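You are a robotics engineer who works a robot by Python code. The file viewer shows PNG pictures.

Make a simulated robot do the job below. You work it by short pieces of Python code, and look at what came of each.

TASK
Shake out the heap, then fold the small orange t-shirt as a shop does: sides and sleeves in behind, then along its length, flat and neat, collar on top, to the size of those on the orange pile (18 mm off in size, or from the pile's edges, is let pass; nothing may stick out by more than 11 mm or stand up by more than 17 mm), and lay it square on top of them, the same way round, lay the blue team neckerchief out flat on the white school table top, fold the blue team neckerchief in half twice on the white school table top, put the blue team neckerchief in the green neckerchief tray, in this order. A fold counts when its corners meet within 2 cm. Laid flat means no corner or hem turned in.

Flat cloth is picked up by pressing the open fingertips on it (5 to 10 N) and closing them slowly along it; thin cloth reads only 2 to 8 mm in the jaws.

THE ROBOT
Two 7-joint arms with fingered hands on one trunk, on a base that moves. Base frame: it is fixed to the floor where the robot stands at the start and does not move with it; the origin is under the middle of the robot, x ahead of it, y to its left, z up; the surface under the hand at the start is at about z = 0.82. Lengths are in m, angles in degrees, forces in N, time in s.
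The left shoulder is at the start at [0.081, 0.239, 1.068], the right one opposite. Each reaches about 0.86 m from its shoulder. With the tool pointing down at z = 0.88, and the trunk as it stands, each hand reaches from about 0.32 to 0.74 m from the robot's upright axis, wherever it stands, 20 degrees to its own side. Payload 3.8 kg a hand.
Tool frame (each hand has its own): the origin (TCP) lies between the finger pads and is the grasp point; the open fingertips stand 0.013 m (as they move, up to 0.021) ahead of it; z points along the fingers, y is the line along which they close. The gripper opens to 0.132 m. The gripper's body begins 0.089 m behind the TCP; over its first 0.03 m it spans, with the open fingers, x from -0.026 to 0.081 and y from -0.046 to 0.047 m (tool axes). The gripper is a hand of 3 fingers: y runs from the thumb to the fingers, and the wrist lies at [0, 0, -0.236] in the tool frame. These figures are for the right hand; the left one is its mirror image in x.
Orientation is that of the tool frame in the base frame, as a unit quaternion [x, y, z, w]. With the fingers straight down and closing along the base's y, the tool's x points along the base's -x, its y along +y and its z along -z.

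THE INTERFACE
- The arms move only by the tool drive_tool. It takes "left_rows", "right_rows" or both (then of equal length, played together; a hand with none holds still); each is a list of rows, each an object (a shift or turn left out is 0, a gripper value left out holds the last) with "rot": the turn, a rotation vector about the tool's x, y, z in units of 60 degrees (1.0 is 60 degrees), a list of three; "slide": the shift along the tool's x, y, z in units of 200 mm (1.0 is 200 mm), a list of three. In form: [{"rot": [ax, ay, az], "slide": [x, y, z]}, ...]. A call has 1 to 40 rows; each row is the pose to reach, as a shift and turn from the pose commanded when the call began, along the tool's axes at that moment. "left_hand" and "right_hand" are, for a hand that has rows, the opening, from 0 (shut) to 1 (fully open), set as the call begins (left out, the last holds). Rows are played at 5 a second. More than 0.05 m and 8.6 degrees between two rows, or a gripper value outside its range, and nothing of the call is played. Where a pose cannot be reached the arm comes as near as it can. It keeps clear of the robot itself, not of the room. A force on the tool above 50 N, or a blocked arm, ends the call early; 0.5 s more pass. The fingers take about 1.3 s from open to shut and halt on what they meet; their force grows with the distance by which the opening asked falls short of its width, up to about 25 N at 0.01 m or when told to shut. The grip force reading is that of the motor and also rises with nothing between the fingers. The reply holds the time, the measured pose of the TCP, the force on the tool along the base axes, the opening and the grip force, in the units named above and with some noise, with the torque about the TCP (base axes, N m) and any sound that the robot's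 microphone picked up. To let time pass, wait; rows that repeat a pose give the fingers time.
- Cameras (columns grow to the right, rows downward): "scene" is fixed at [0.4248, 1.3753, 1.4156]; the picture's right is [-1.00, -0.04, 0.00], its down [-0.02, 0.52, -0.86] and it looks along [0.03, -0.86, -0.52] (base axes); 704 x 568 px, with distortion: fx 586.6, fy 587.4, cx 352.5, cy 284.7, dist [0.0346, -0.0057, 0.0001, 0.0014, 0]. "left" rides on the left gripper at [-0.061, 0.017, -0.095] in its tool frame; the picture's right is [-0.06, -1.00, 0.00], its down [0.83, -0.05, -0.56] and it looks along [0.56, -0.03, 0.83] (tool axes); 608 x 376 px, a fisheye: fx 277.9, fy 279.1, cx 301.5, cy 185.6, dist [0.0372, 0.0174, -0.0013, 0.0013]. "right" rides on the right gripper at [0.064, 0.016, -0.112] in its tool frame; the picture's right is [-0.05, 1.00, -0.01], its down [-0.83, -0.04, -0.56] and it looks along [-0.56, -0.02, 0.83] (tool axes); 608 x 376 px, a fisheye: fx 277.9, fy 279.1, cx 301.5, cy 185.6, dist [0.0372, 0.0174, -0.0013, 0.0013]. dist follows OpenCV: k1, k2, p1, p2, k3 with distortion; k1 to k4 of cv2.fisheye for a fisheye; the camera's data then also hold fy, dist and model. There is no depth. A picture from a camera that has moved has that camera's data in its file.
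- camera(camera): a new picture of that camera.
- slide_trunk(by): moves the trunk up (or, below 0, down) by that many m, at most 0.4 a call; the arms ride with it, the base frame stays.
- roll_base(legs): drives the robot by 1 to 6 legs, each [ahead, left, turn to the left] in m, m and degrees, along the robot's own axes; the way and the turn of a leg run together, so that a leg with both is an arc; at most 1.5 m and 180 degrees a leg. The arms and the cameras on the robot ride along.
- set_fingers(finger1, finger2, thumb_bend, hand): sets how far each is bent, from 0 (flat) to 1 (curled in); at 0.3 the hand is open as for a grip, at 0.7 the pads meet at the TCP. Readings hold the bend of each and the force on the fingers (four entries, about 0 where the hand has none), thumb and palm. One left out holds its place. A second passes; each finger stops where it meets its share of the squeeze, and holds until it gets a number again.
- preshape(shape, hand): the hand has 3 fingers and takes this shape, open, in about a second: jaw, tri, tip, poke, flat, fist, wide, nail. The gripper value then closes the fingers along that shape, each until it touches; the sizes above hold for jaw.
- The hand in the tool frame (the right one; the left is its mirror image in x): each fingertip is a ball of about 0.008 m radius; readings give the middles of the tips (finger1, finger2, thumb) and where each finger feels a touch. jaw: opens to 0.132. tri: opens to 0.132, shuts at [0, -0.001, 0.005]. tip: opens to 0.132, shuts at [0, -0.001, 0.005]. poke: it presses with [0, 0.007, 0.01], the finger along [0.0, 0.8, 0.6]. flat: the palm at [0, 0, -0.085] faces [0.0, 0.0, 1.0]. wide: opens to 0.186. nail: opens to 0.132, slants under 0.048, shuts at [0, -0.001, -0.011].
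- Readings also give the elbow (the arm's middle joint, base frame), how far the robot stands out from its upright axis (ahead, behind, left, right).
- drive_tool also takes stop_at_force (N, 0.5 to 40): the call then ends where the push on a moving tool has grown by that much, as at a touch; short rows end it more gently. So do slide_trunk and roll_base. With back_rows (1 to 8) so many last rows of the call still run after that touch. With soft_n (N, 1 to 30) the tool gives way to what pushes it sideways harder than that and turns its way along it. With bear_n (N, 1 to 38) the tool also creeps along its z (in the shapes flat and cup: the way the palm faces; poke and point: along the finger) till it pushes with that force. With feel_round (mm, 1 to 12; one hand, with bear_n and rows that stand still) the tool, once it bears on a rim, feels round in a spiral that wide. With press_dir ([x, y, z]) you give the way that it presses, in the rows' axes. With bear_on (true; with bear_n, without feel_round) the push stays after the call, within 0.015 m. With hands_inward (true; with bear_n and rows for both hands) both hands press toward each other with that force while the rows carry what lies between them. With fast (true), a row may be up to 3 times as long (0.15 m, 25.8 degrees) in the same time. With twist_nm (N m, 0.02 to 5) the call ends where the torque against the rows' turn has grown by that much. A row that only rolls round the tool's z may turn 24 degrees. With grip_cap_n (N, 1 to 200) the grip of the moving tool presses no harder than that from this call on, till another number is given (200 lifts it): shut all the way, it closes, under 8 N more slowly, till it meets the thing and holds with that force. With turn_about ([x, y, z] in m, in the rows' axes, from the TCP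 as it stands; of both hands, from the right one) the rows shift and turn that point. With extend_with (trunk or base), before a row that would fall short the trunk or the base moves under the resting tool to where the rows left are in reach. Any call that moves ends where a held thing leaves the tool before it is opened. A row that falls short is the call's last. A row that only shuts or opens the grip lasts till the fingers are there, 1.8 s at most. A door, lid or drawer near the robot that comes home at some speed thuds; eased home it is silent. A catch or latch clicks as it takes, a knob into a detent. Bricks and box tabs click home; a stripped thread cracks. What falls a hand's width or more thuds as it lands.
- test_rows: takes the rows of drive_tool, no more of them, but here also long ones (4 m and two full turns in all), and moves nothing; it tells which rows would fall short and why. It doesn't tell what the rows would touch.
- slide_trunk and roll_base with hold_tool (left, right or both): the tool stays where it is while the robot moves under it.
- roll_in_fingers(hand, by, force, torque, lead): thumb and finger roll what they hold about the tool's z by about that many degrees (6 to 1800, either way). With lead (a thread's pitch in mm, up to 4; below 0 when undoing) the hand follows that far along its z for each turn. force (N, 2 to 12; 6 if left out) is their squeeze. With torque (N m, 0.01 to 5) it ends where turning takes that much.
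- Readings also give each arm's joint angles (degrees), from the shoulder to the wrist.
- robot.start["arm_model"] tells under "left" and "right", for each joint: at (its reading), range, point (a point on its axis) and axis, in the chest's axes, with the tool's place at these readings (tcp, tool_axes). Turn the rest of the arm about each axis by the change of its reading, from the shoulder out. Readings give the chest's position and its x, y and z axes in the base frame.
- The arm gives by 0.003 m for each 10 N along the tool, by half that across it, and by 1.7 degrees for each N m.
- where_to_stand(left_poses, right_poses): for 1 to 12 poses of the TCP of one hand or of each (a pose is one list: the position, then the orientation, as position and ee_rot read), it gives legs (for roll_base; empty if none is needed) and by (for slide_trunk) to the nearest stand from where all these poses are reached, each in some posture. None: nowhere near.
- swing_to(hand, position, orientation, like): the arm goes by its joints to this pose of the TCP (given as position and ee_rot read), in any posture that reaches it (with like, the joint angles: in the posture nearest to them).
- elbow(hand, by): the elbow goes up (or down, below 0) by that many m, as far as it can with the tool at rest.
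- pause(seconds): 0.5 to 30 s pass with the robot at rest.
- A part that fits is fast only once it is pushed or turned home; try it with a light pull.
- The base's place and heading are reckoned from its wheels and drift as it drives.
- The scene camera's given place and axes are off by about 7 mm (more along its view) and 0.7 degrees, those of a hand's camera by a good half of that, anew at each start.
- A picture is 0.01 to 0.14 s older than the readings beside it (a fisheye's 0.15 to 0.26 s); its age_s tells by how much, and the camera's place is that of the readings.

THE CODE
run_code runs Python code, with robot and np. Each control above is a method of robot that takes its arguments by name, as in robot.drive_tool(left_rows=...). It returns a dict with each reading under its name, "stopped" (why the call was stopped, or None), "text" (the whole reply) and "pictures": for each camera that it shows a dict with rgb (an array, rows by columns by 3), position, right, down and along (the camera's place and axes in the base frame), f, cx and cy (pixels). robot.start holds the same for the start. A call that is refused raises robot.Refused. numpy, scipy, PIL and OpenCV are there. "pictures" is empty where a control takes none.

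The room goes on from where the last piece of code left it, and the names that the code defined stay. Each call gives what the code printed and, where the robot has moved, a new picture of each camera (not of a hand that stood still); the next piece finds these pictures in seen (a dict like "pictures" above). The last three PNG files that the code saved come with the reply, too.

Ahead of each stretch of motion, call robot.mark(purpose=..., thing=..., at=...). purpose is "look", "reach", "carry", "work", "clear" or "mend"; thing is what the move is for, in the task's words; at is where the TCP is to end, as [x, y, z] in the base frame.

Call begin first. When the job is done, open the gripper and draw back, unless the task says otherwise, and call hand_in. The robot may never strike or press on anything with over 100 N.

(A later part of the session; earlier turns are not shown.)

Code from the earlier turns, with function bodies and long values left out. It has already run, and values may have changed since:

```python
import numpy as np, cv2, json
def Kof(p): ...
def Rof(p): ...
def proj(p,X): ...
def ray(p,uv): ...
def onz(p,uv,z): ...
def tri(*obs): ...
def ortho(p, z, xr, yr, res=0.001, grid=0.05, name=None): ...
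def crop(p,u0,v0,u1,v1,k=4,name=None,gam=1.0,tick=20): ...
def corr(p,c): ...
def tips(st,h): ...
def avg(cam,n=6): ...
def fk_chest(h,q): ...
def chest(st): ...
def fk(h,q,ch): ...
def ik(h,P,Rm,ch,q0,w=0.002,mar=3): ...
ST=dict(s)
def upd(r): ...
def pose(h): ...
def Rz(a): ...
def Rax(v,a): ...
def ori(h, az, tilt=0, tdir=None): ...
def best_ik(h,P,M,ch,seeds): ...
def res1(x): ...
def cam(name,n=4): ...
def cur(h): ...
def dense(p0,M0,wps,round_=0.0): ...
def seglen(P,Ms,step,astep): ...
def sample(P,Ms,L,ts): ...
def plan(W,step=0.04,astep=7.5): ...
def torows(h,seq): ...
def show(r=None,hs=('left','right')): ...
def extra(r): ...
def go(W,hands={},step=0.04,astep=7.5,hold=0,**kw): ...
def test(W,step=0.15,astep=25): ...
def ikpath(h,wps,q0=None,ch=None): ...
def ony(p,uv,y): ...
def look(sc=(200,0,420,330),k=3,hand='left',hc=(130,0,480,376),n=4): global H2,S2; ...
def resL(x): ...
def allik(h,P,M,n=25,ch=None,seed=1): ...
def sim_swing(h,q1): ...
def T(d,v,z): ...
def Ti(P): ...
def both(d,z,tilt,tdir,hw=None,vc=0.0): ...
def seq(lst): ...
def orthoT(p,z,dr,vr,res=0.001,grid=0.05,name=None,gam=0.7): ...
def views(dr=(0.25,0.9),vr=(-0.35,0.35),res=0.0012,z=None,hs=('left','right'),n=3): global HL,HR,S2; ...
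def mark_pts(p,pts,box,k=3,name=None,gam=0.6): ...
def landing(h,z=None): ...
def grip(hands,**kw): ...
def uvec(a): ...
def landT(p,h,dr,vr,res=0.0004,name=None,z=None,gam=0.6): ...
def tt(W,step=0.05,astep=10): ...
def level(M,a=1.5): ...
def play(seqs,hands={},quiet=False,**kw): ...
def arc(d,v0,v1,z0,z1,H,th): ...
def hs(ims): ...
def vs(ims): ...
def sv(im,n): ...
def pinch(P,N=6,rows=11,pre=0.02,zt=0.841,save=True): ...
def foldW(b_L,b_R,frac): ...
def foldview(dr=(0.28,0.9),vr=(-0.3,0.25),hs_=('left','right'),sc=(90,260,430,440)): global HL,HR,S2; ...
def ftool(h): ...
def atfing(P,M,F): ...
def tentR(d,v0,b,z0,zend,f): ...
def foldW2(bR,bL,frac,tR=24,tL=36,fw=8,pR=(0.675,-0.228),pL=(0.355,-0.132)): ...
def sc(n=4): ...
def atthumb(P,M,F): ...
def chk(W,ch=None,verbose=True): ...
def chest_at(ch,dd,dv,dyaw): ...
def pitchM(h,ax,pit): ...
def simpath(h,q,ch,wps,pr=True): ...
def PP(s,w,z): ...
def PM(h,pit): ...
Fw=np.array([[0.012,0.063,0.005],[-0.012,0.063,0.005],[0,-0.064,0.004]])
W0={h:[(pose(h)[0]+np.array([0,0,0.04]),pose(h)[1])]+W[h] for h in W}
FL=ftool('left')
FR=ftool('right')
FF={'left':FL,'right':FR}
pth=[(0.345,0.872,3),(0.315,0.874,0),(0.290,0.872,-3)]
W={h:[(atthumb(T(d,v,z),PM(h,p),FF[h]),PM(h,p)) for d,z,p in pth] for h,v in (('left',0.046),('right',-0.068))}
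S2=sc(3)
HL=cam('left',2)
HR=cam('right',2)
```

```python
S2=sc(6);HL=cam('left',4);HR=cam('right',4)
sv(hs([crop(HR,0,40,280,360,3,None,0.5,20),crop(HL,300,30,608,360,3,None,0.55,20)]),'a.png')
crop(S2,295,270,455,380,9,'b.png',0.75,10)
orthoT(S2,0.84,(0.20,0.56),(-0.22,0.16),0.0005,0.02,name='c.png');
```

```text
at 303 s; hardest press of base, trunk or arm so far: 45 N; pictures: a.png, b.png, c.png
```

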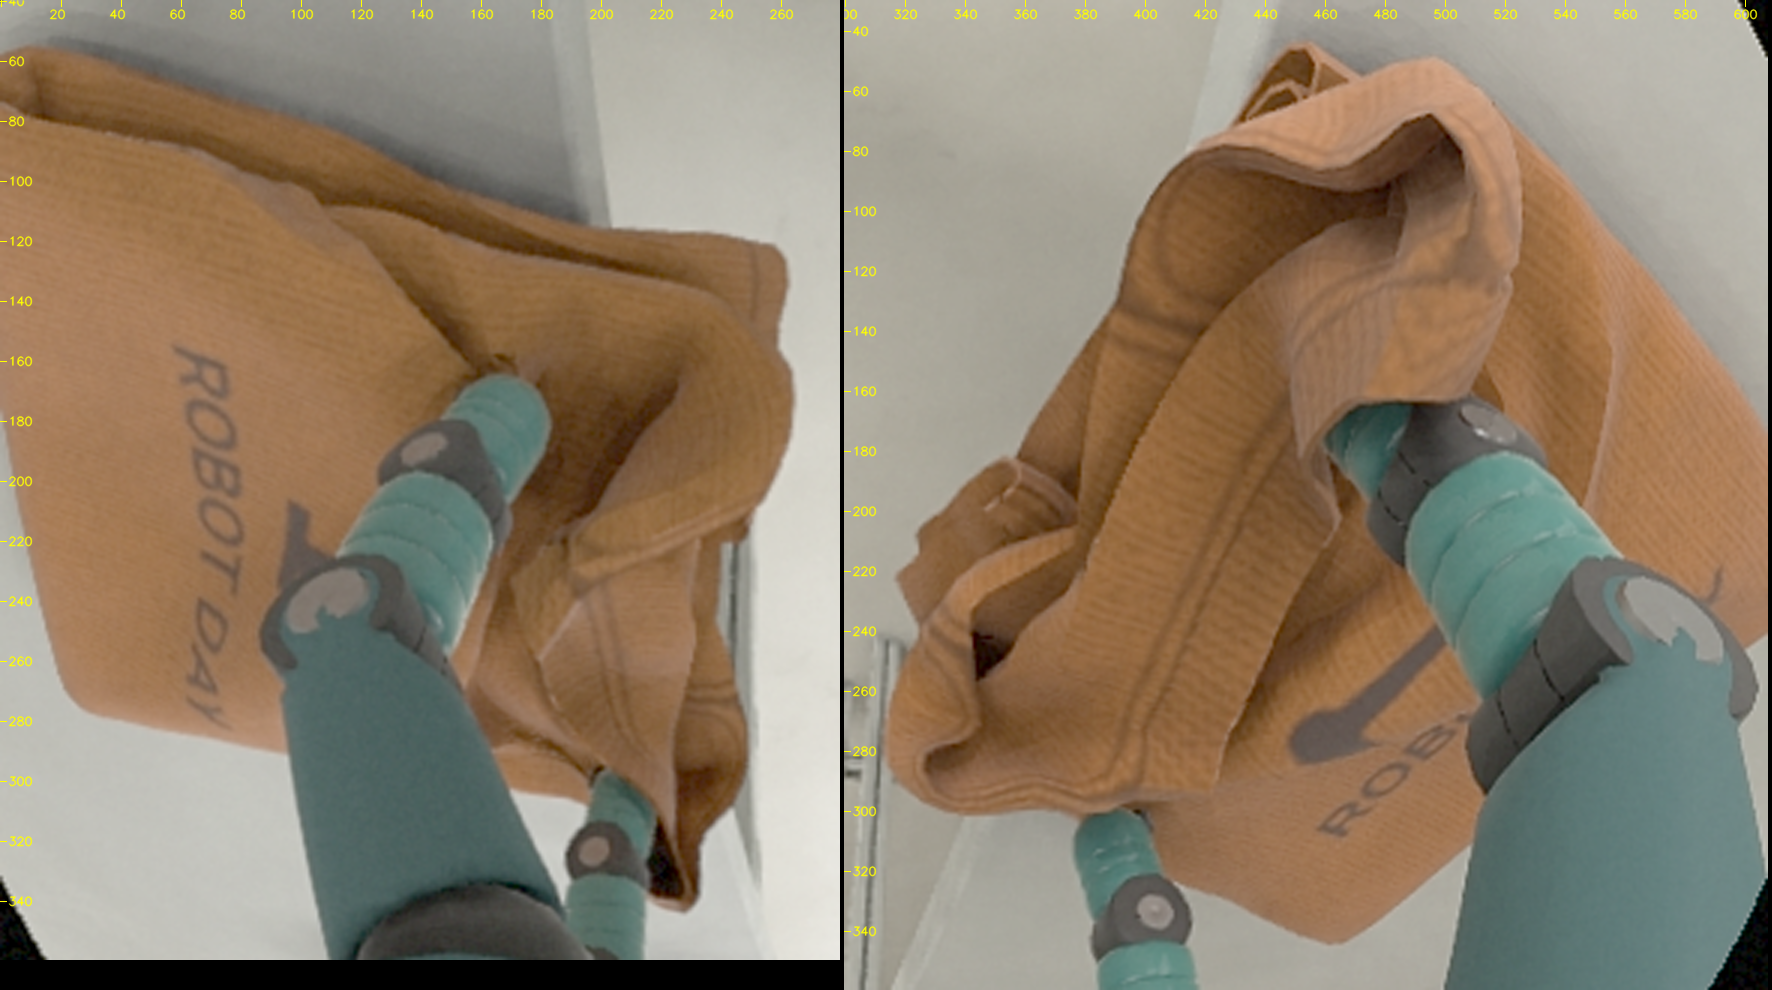

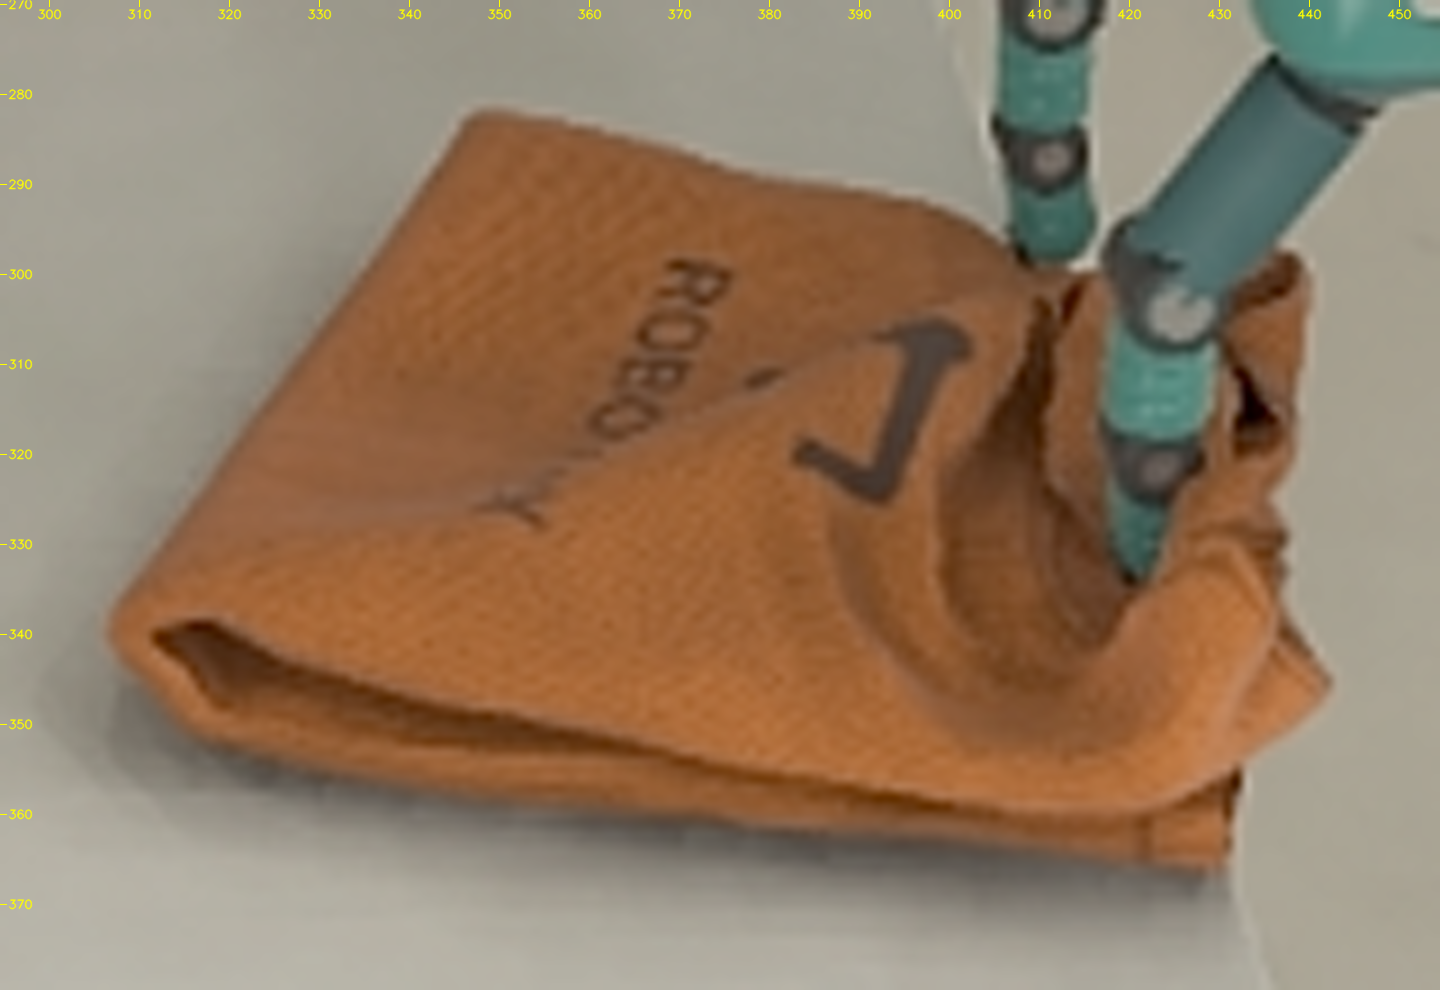

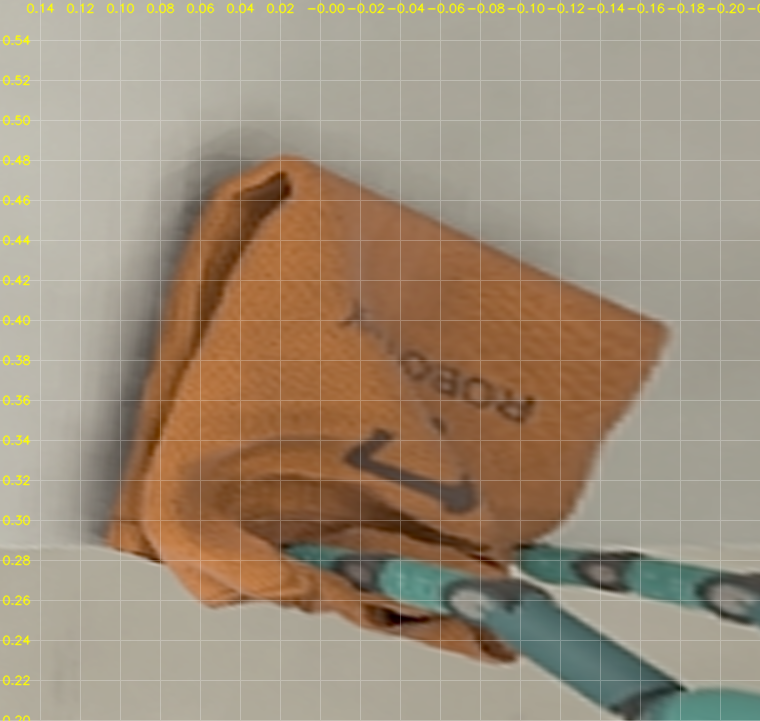

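```python
for n,a,b in [('R foot',(HR,(58,155)),(S2,(369,298.5))),('R foot L',(HL,(458,305)),(S2,(369,298.5))),('RL',(HR,(58,155)),(HL,(458,305))),('Y',(HR,(64,272)),(S2,(348,325.5))),('elbow',(HL,(453,276)),(S2,(400,308))),('hem L',(HL,(455,44)),(S2,(430,365))),('neckL',(HL,(453,184)),(HR,(224,343)))]:
    X,e=tri(a,b);print(n,Ti(X).round(3),e)
print(Ti(onz(S2,[(400,270)],0.823)[0]),Ti(onz(S2,[(435,385)],0.823)[0]))
# thumb check between cameras
for h in ('left','right'):
    t=np.array(tips(ST,h))[2];print(h,proj(S2,t),proj(HL,t),proj(HR,t))
```

```text
R foot [ 0.365 -0.082  0.856] [0.0006, 0.0006]
R foot L [ 0.363 -0.089  0.849] [0.0017, 0.0017]
RL [ 0.362 -0.083  0.854] [0.0041, 0.0041]
Y [0.411 0.017 0.864] [0.0002, 0.0002]
elbow [ 0.316 -0.025  0.869] [0.001, 0.001]
hem L [0.285 0.09  0.829] [0.0008, 0.0008]
neckL [0.271 0.052 0.902] [0.0042, 0.0042]
[ 0.2785 -0.2434  0.823 ] [0.2849 0.1336 0.823 ]
left [[422.8417 327.719 ]] [[470.7087 166.0225]] [[205.3563 303.177 ]]
right [[410.4733 292.7408]] [[388.6576 315.2966]] [[161.9832 178.7372]]
at 303 s; hardest press of base, trunk or arm so far: 45 N; pictures: none, as the robot has not moved
```

```python
pth=[(0.315,0.872,0),(0.345,0.871,3)]
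W={'right':[(atthumb(T(d,-0.068,z),PM('right',p),FF['right']),PM('right',p)) for d,z,p in pth]}
if chk(W):
    robot.mark(purpose='mend',thing='small orange t-shirt',at=list(map(float,W['right'][-1][0])))
    r=go(W,step=0.012,astep=4)
S2=sc(3);HL=cam('left',2);HR=cam('right',2)
sv(vs([hs([crop(HL,0,0,608,376,1,None,0.55,40),crop(HR,0,0,608,376,1,None,0.55,40)]),crop(S2,270,250,490,400,5,None,0.75,20)]),'b.png')
```

```text
right ok margins [62. 75. 82. 26. 66. 18. 77.] q4max 118 |q6|min 96 elbow zmin 1.080 err 0.0 end [108.  52. -65. 115.  95. -96. -95.]
  > right joints allow a turn about the tool's z of: [270.0, -70.0]
  > hardest press of base, trunk or arm so far: 45 N
  > stops so far: 1
right [0.3417 0.4543 0.8769] z [-0.03 -0.01 -1.  ] y [-0.98 -0.18  0.03] w 0.1094 gf 0.1 F [-1.8, 5.3, 1.2] q [107.6, 51.4, -64.4, 115.0, 94.8, -96.7, -95.2]
at 305 s; hardest press of base, trunk or arm so far: 45 N; pictures: scene, right, b.png
```

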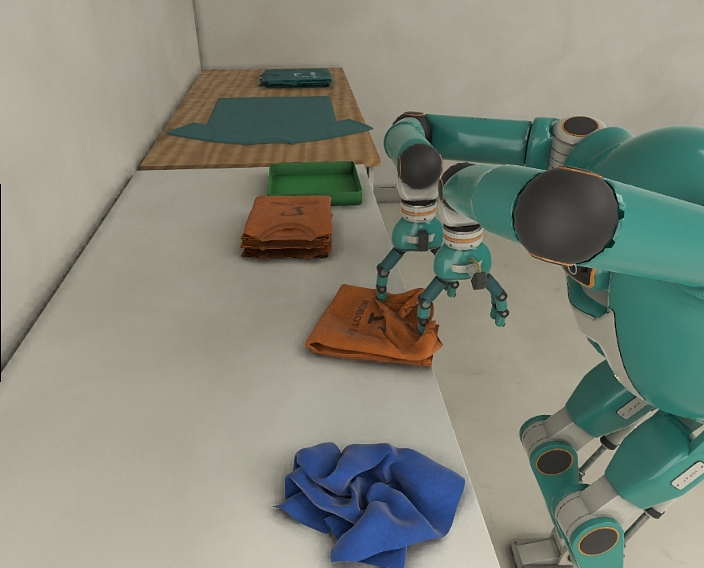

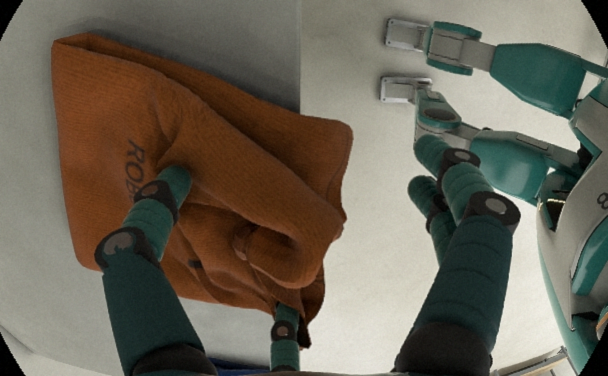

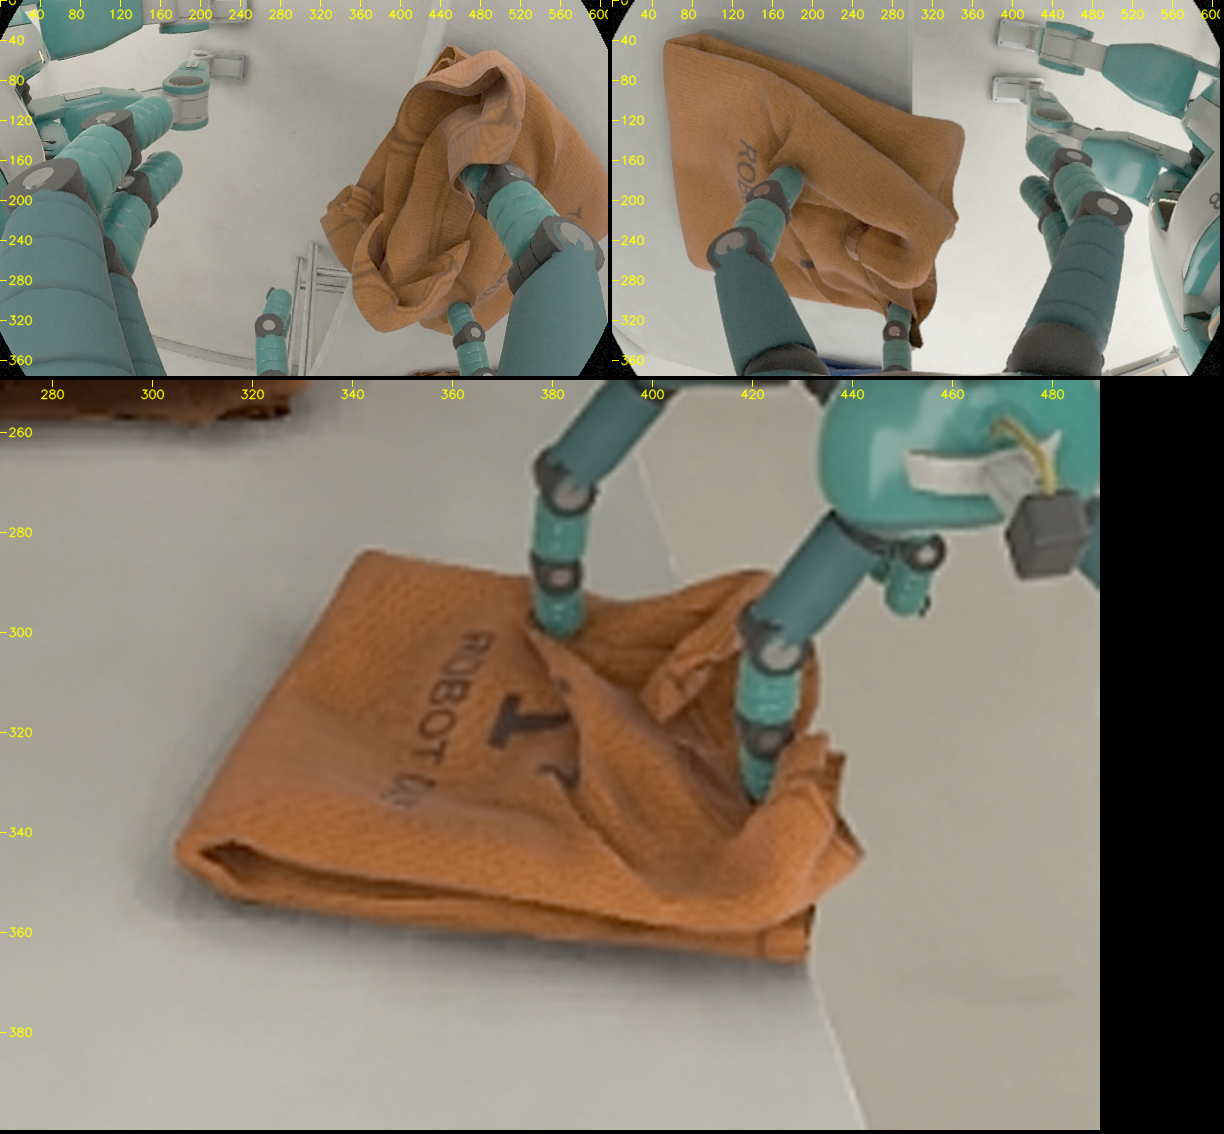

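```python
pth=[(0.325,0.872,1),(0.305,0.874,0),(0.305,0.905,0)]
W={'right':[(atthumb(T(d,-0.068,z),PM('right',p),FF['right']),PM('right',p)) for d,z,p in pth]}
if chk(W): r=go(W,step=0.012,astep=4)
S2=sc(3);HL=cam('left',2);HR=cam('right',2)
sv(vs([hs([crop(HL,0,0,608,376,1,None,0.55,40),crop(HR,0,0,608,376,1,None,0.55,40)]),crop(S2,270,250,490,400,5,None,0.75,20)]),'b.png')
```

```text
right ok margins [59. 75. 84. 24. 61. 16. 82.] q4max 120 |q6|min 97 elbow zmin 1.080 err 0.0 end [111.  52. -61. 120. 103. -99. -89.]
  > right joints allow a turn about the tool's z of: [270.0, -80.0]
  > hardest press of base, trunk or arm so far: 45 N
  > stops so far: 1
right [0.3019 0.4501 0.9144] z [-0.07 -0.01 -1.  ] y [-0.98 -0.18  0.07] w 0.1094 gf 0.1 F [-1.4, 5.3, 0.5] q [110.4, 52.1, -60.4, 119.9, 102.7, -99.5, -89.0]
at 306 s; hardest press of base, trunk or arm so far: 45 N; pictures: scene, right, b.png
```

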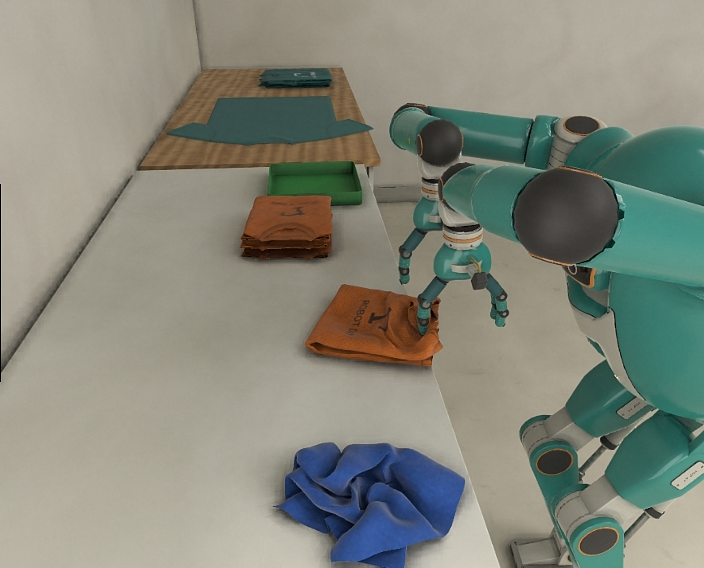

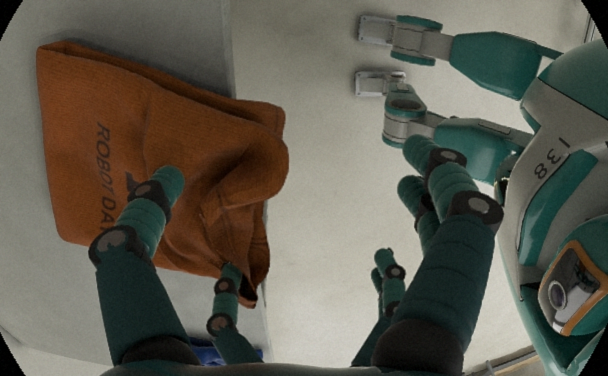

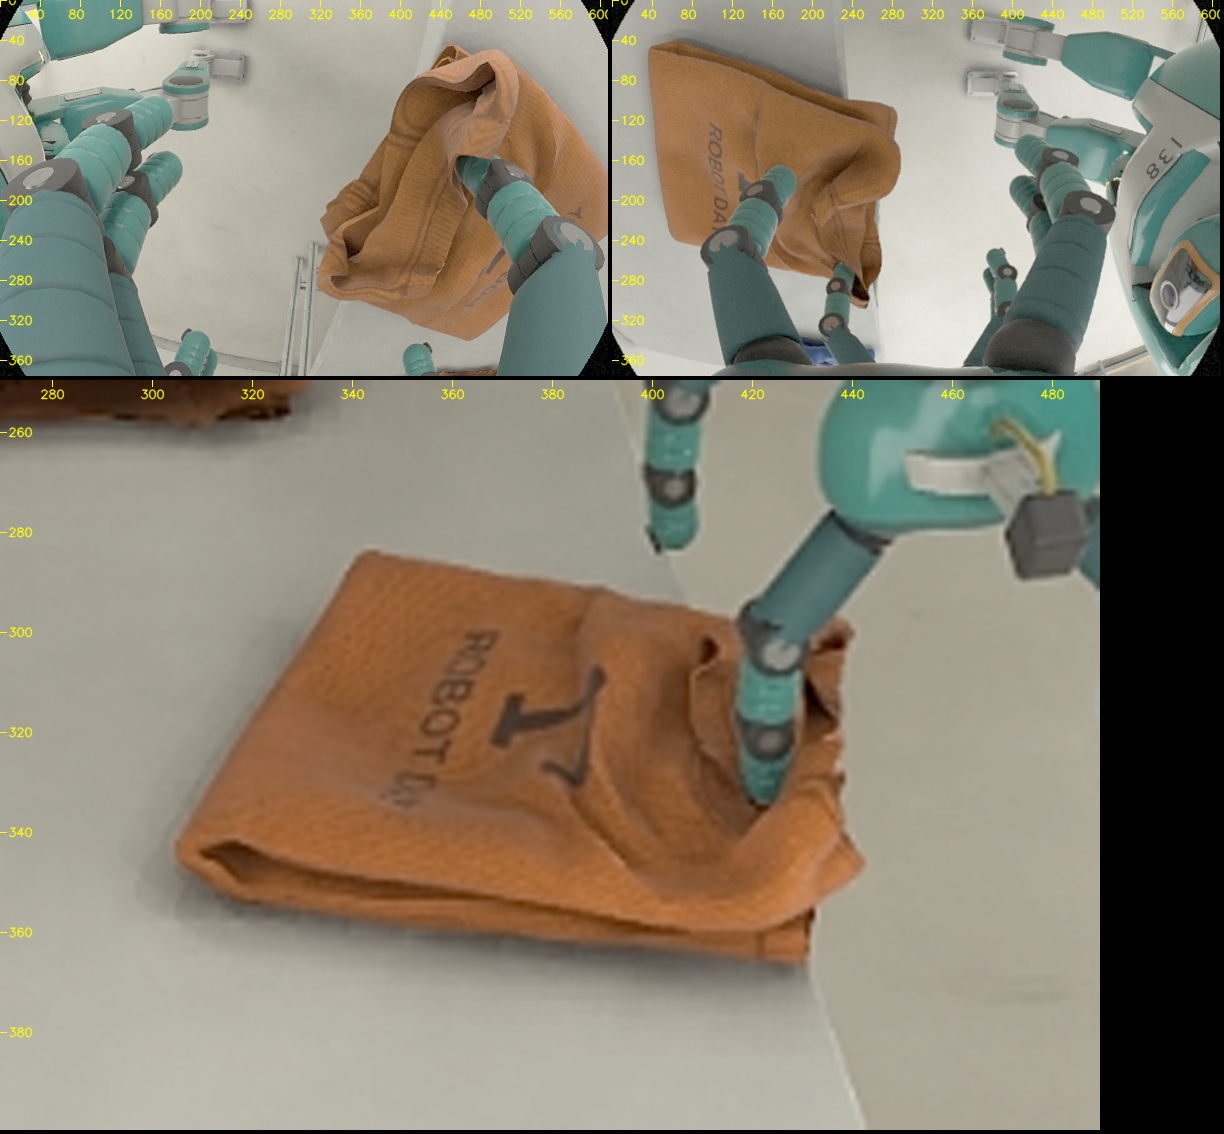

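```python
HR=cam('right',4);HL=cam('left',4);S2=sc(4)
sv(hs([crop(HR,100,80,300,320,4,None,0.5,20),crop(HL,310,130,500,330,4,None,0.55,20)]),'a.png')
sv(hs([landT(HR,'right',(0.2,0.5),(-0.18,0.14),0.0005,z=0.85),landT(HL,'left',(0.2,0.5),(-0.18,0.14),0.0005,z=0.85)]),'c.png')
```

```text
at 306 s; hardest press of base, trunk or arm so far: 45 N; pictures: a.png, c.png
```

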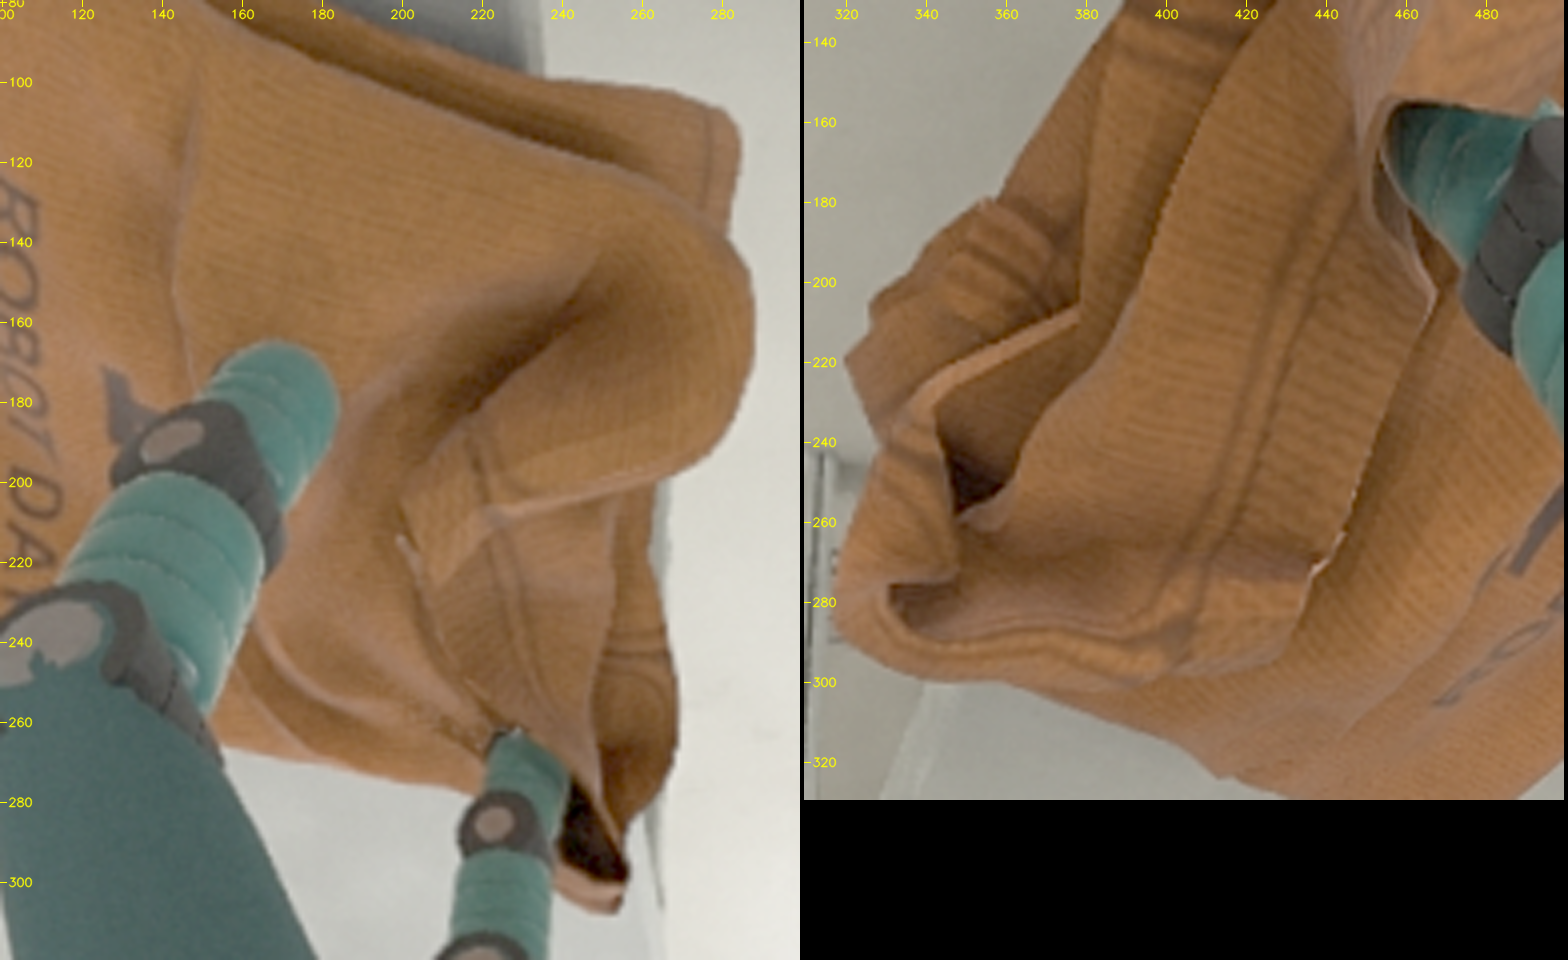

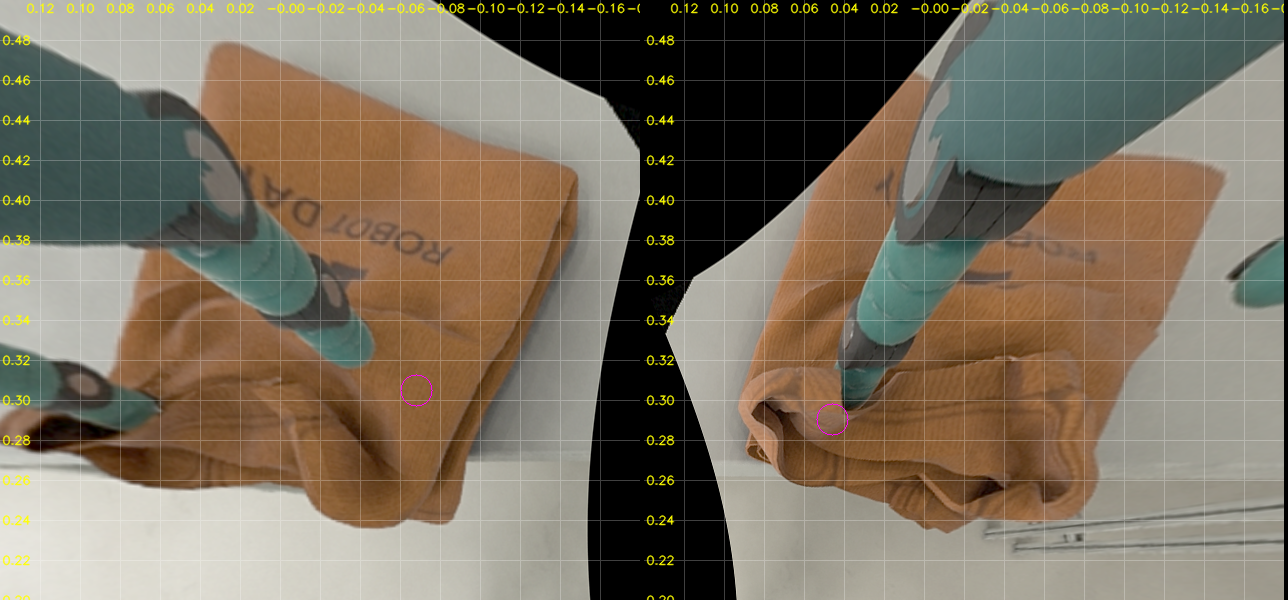

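```python
def PK(h,ax,pit): return ori(h,ax+(90 if h=='right' else 270),pit,ax)
MRa=PK('right',-10,-14)
Fc=np.array([[0.012,0.011,0.005],[-0.012,0.011,0.005],[0,-0.012,0.004]])
W={'right':[(atthumb(T(0.325,-0.068,0.915),PK('right',5,-6),Fw*[1,0.6,1]),PK('right',5,-6)),(atthumb(T(0.340,-0.066,0.900),MRa,Fc),MRa)]}
W2={'right':W['right']+[(atthumb(T(0.340,-0.066,0.84),MRa,Fc),MRa)]}
if chk(W2):
    robot.mark(purpose='mend',thing='small orange t-shirt',at=list(map(float,W2['right'][-1][0])))
    r=go(W,step=0.012,astep=4,hands={'right':0.006},hold=1)
    FR=ftool('right');print(FR)
    r=go({'right':[(atthumb(T(0.340,-0.066,0.862),MRa,FR),MRa)]},step=0.02,quiet=True)
    r=go({'right':[(atthumb(T(0.340,-0.066,0.834),MRa,FR),MRa)]},step=0.004,stop_at_force=3)
    print([Ti(t).round(3) for t in tips(ST,'right')])
S2=sc(3);HL=cam('left',2);HR=cam('right',2)
sv(vs([hs([crop(HL,0,0,608,376,1,None,0.55,40),crop(HR,0,0,608,376,1,None,0.55,40)]),crop(S2,270,250,490,400,5,None,0.75,20)]),'b.png')
```

```text
right ok margins [59. 70. 82. 33. 59. 14. 80.] q4max 111 |q6|min 96 elbow zmin 1.052 err 0.0 end [104.  47. -65.  94. 100. -96. -92.]
  > right joints allow a turn about the tool's z of: [300.0, -80.0]
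  > hardest press of base, trunk or arm so far: 45 N
  > stops so far: 1
right [0.388  0.4708 0.9059] z [-0.24  0.04 -0.97] y [-0.95  0.17  0.25] w 0.008 gf 0.1 F [-1.2, 4.1, 1.1] q [110.4, 47.8, -62.9, 92.8, 105.9, -100.5, -90.5]
[[ 0.0122  0.006   0.0025]
 [-0.0115  0.0058  0.0033]
 [ 0.0001 -0.0091  0.002 ]]
  > right joints allow a turn about the tool's z of: [270.0, -80.0]
  > hardest press of base, trunk or arm so far: 45 N
  > stops so far: 1
  > right joints allow a turn about the tool's z of: [270.0, -80.0]
  > hardest press of base, trunk or arm so far: 45 N
  > stops so far: 1
  > stopped in row 6 (right hand): the force on the tool changed by as much as was asked; the commanded pose now lies on the row's line, as far along as the tool got
STOPPED: stopped in row 6 (right hand): the force on the tool changed by as much as was asked; the commanded pose now lies on the row's line, as far along as the tool got
right [0.3909 0.4698 0.8503] z [-0.24  0.04 -0.97] y [-0.96  0.17  0.24] w 0.0063 gf 0.1 F [0.1, 0.2, 1.8] q [105.5, 47.2, -65.8, 93.6, 101.2, -95.5, -92.3]
[array([ 0.318, -0.072,  0.848]), array([ 0.325, -0.048,  0.848]), array([ 0.342, -0.066,  0.844])]
at 311 s; hardest press of base, trunk or arm so far: 45 N; pictures: scene, right, b.png
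```

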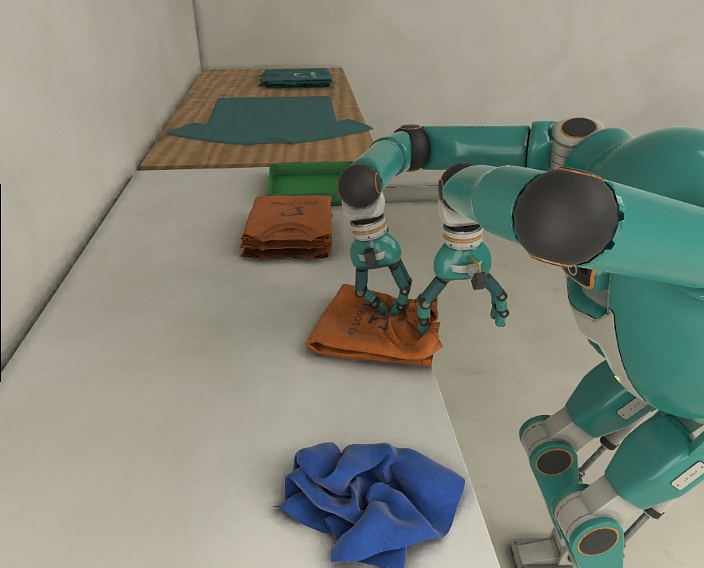

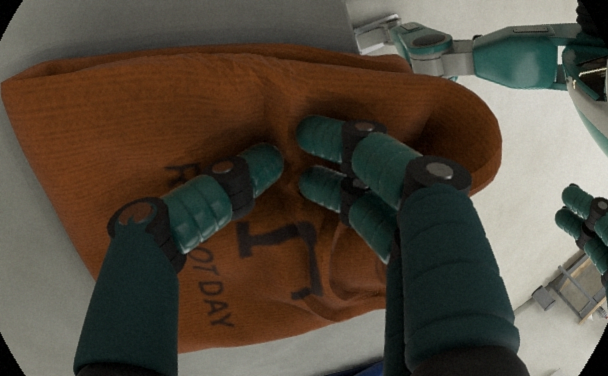

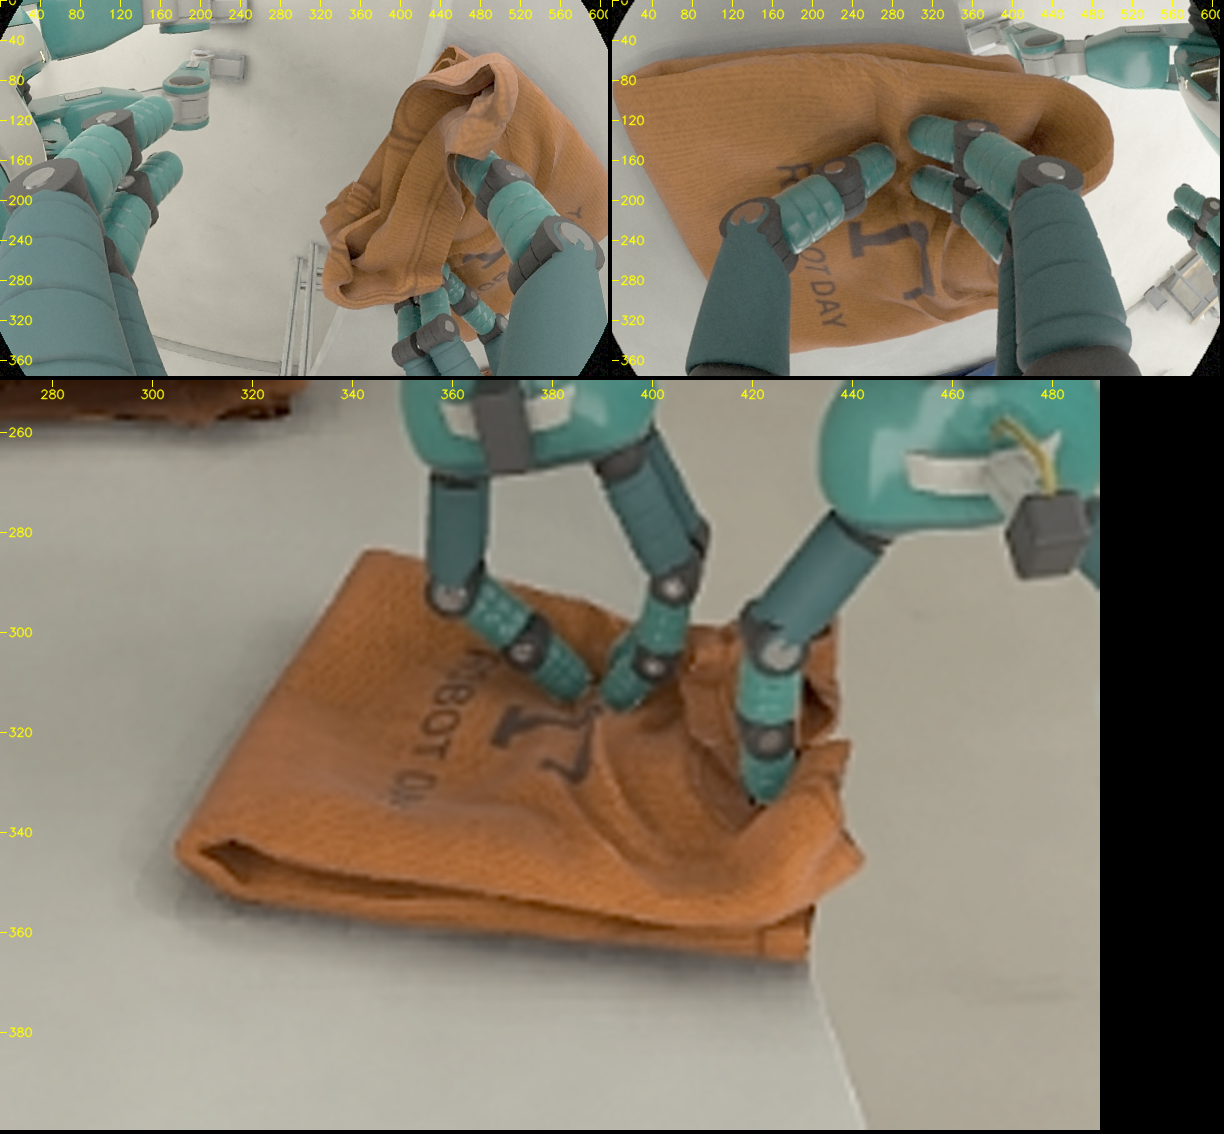

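```python
pth=[(0.268,0.058,0.872,-5),(0.248,0.070,0.865,-8),(0.228,0.080,0.852,-11)]
W={'left':[(atthumb(T(d,v,z),PM('left',p),FF['left']),PM('left',p)) for d,v,z,p in pth]}
if chk(W):
    robot.mark(purpose='work',thing='small orange t-shirt',at=list(map(float,W['left'][-1][0])))
    r=go(W,step=0.012,astep=4)
S2=sc(3);HL=cam('left',2);HR=cam('right',2)
sv(vs([hs([crop(HL,0,0,608,376,1,None,0.55,40),crop(HR,0,0,608,376,1,None,0.55,40)]),crop(S2,280,250,500,400,5,None,0.75,20)]),'b.png')
```

```text
left ok margins [37. 81. 54. 12. 97. 42. 77.] q4max 132 |q6|min 71 elbow zmin 1.184 err 0.0 end [131.  61. -93. 132. -66.  71.  95.]
  > left joints allow a turn about the tool's z of: [280.0, -110.0]
  > hardest press of base, trunk or arm so far: 45 N
  > stops so far: 1
left [0.2089 0.5888 0.8706] z [-0.22 -0.04 -0.97] y [-0.96 -0.18  0.22] w 0.1105 gf 0.1 F [-0.7, 0.7, -0.2] q [130.2, 60.6, -92.6, 131.5, -65.9, 71.7, 94.9]
at 313 s; hardest press of base, trunk or arm so far: 45 N; pictures: scene, left, b.png
```

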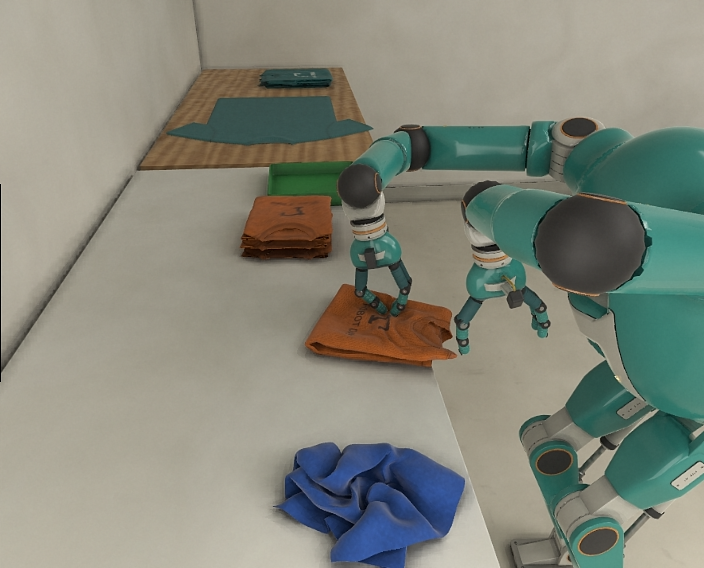

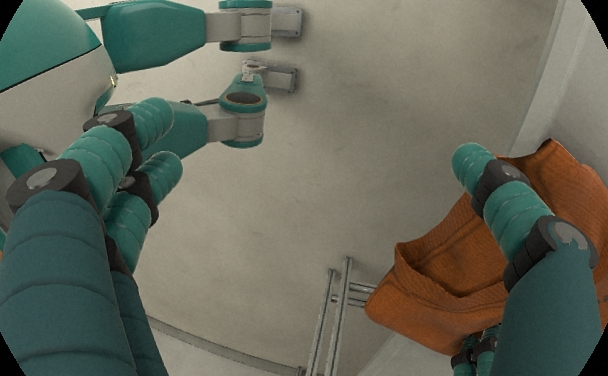

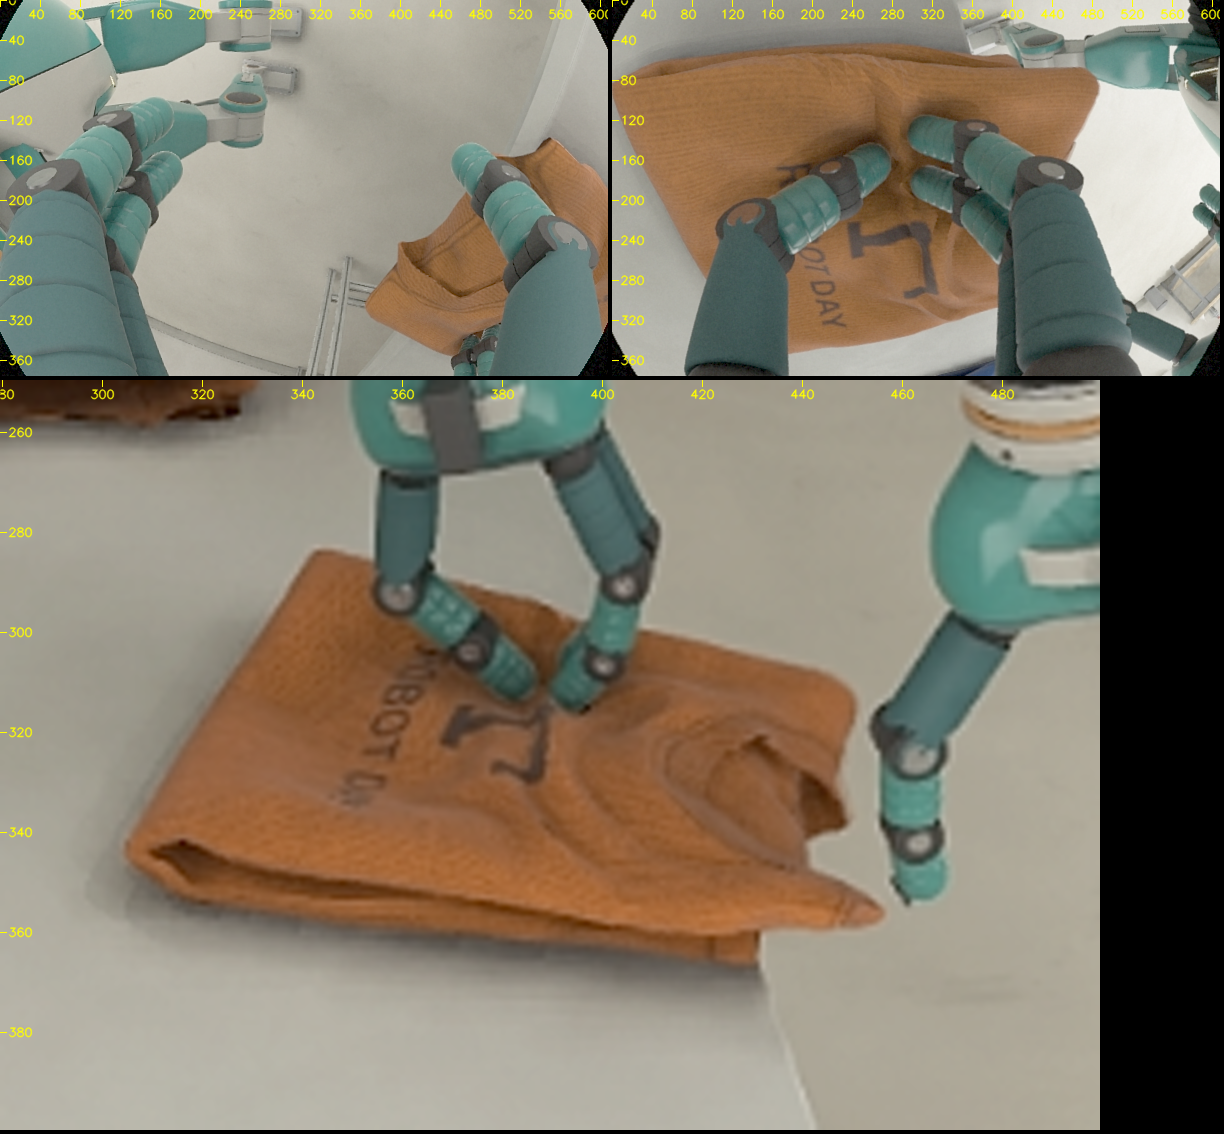

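```python
S2=sc(6);HL=cam('left',4);HR=cam('right',4)
sv(hs([crop(HL,350,120,608,376,3,None,0.5,20),crop(HR,0,20,520,376,2,None,0.5,40)]),'a.png')
crop(S2,295,270,475,380,8,'b.png',0.75,10)
for n,a,b in [('R shoulder',(HL,(367,303)),(S2,(450,314))),('R sh',(HL,(367,303)),(HR,(487,90))),('R neck',(HL,(399,243)),(S2,(448.5,338.5))),('hem L',(HL,(551,140)),(S2,(431,366))),('L neck',(HL,(499,157)),(S2,(456,356))),('fold R',(HR,(3,85)),(S2,(343,284))),('grip',(HR,(295,295)),(S2,(379,327))),('base',(HR,(244,254)),(S2,(369,322))),('Y',(HR,(213,326)),(S2,(348,331)))]:
    X,e=tri(a,b);print(n,Ti(X).round(3),e)
```

```text
R shoulder [ 0.217 -0.052  0.833] [0.0012, 0.0012]
R sh [ 0.214 -0.048  0.84 ] [0.0031, 0.0031]
R neck [ 0.228 -0.01   0.807] [0.0002, 0.0002]
hem L [0.282 0.095 0.828] [0.002, 0.002]
L neck [0.243 0.086 0.843] [0.0025, 0.0025]
fold R [ 0.408 -0.144  0.854] [0.0011, 0.0011]
grip [0.358 0.015 0.857] [0.0006, 0.0006]
base [ 0.371 -0.02   0.845] [0.0005, 0.0005]
Y [0.413 0.018 0.855] [0.0014, 0.0014]
at 314 s; hardest press of base, trunk or arm so far: 45 N; pictures: a.png, b.png
```

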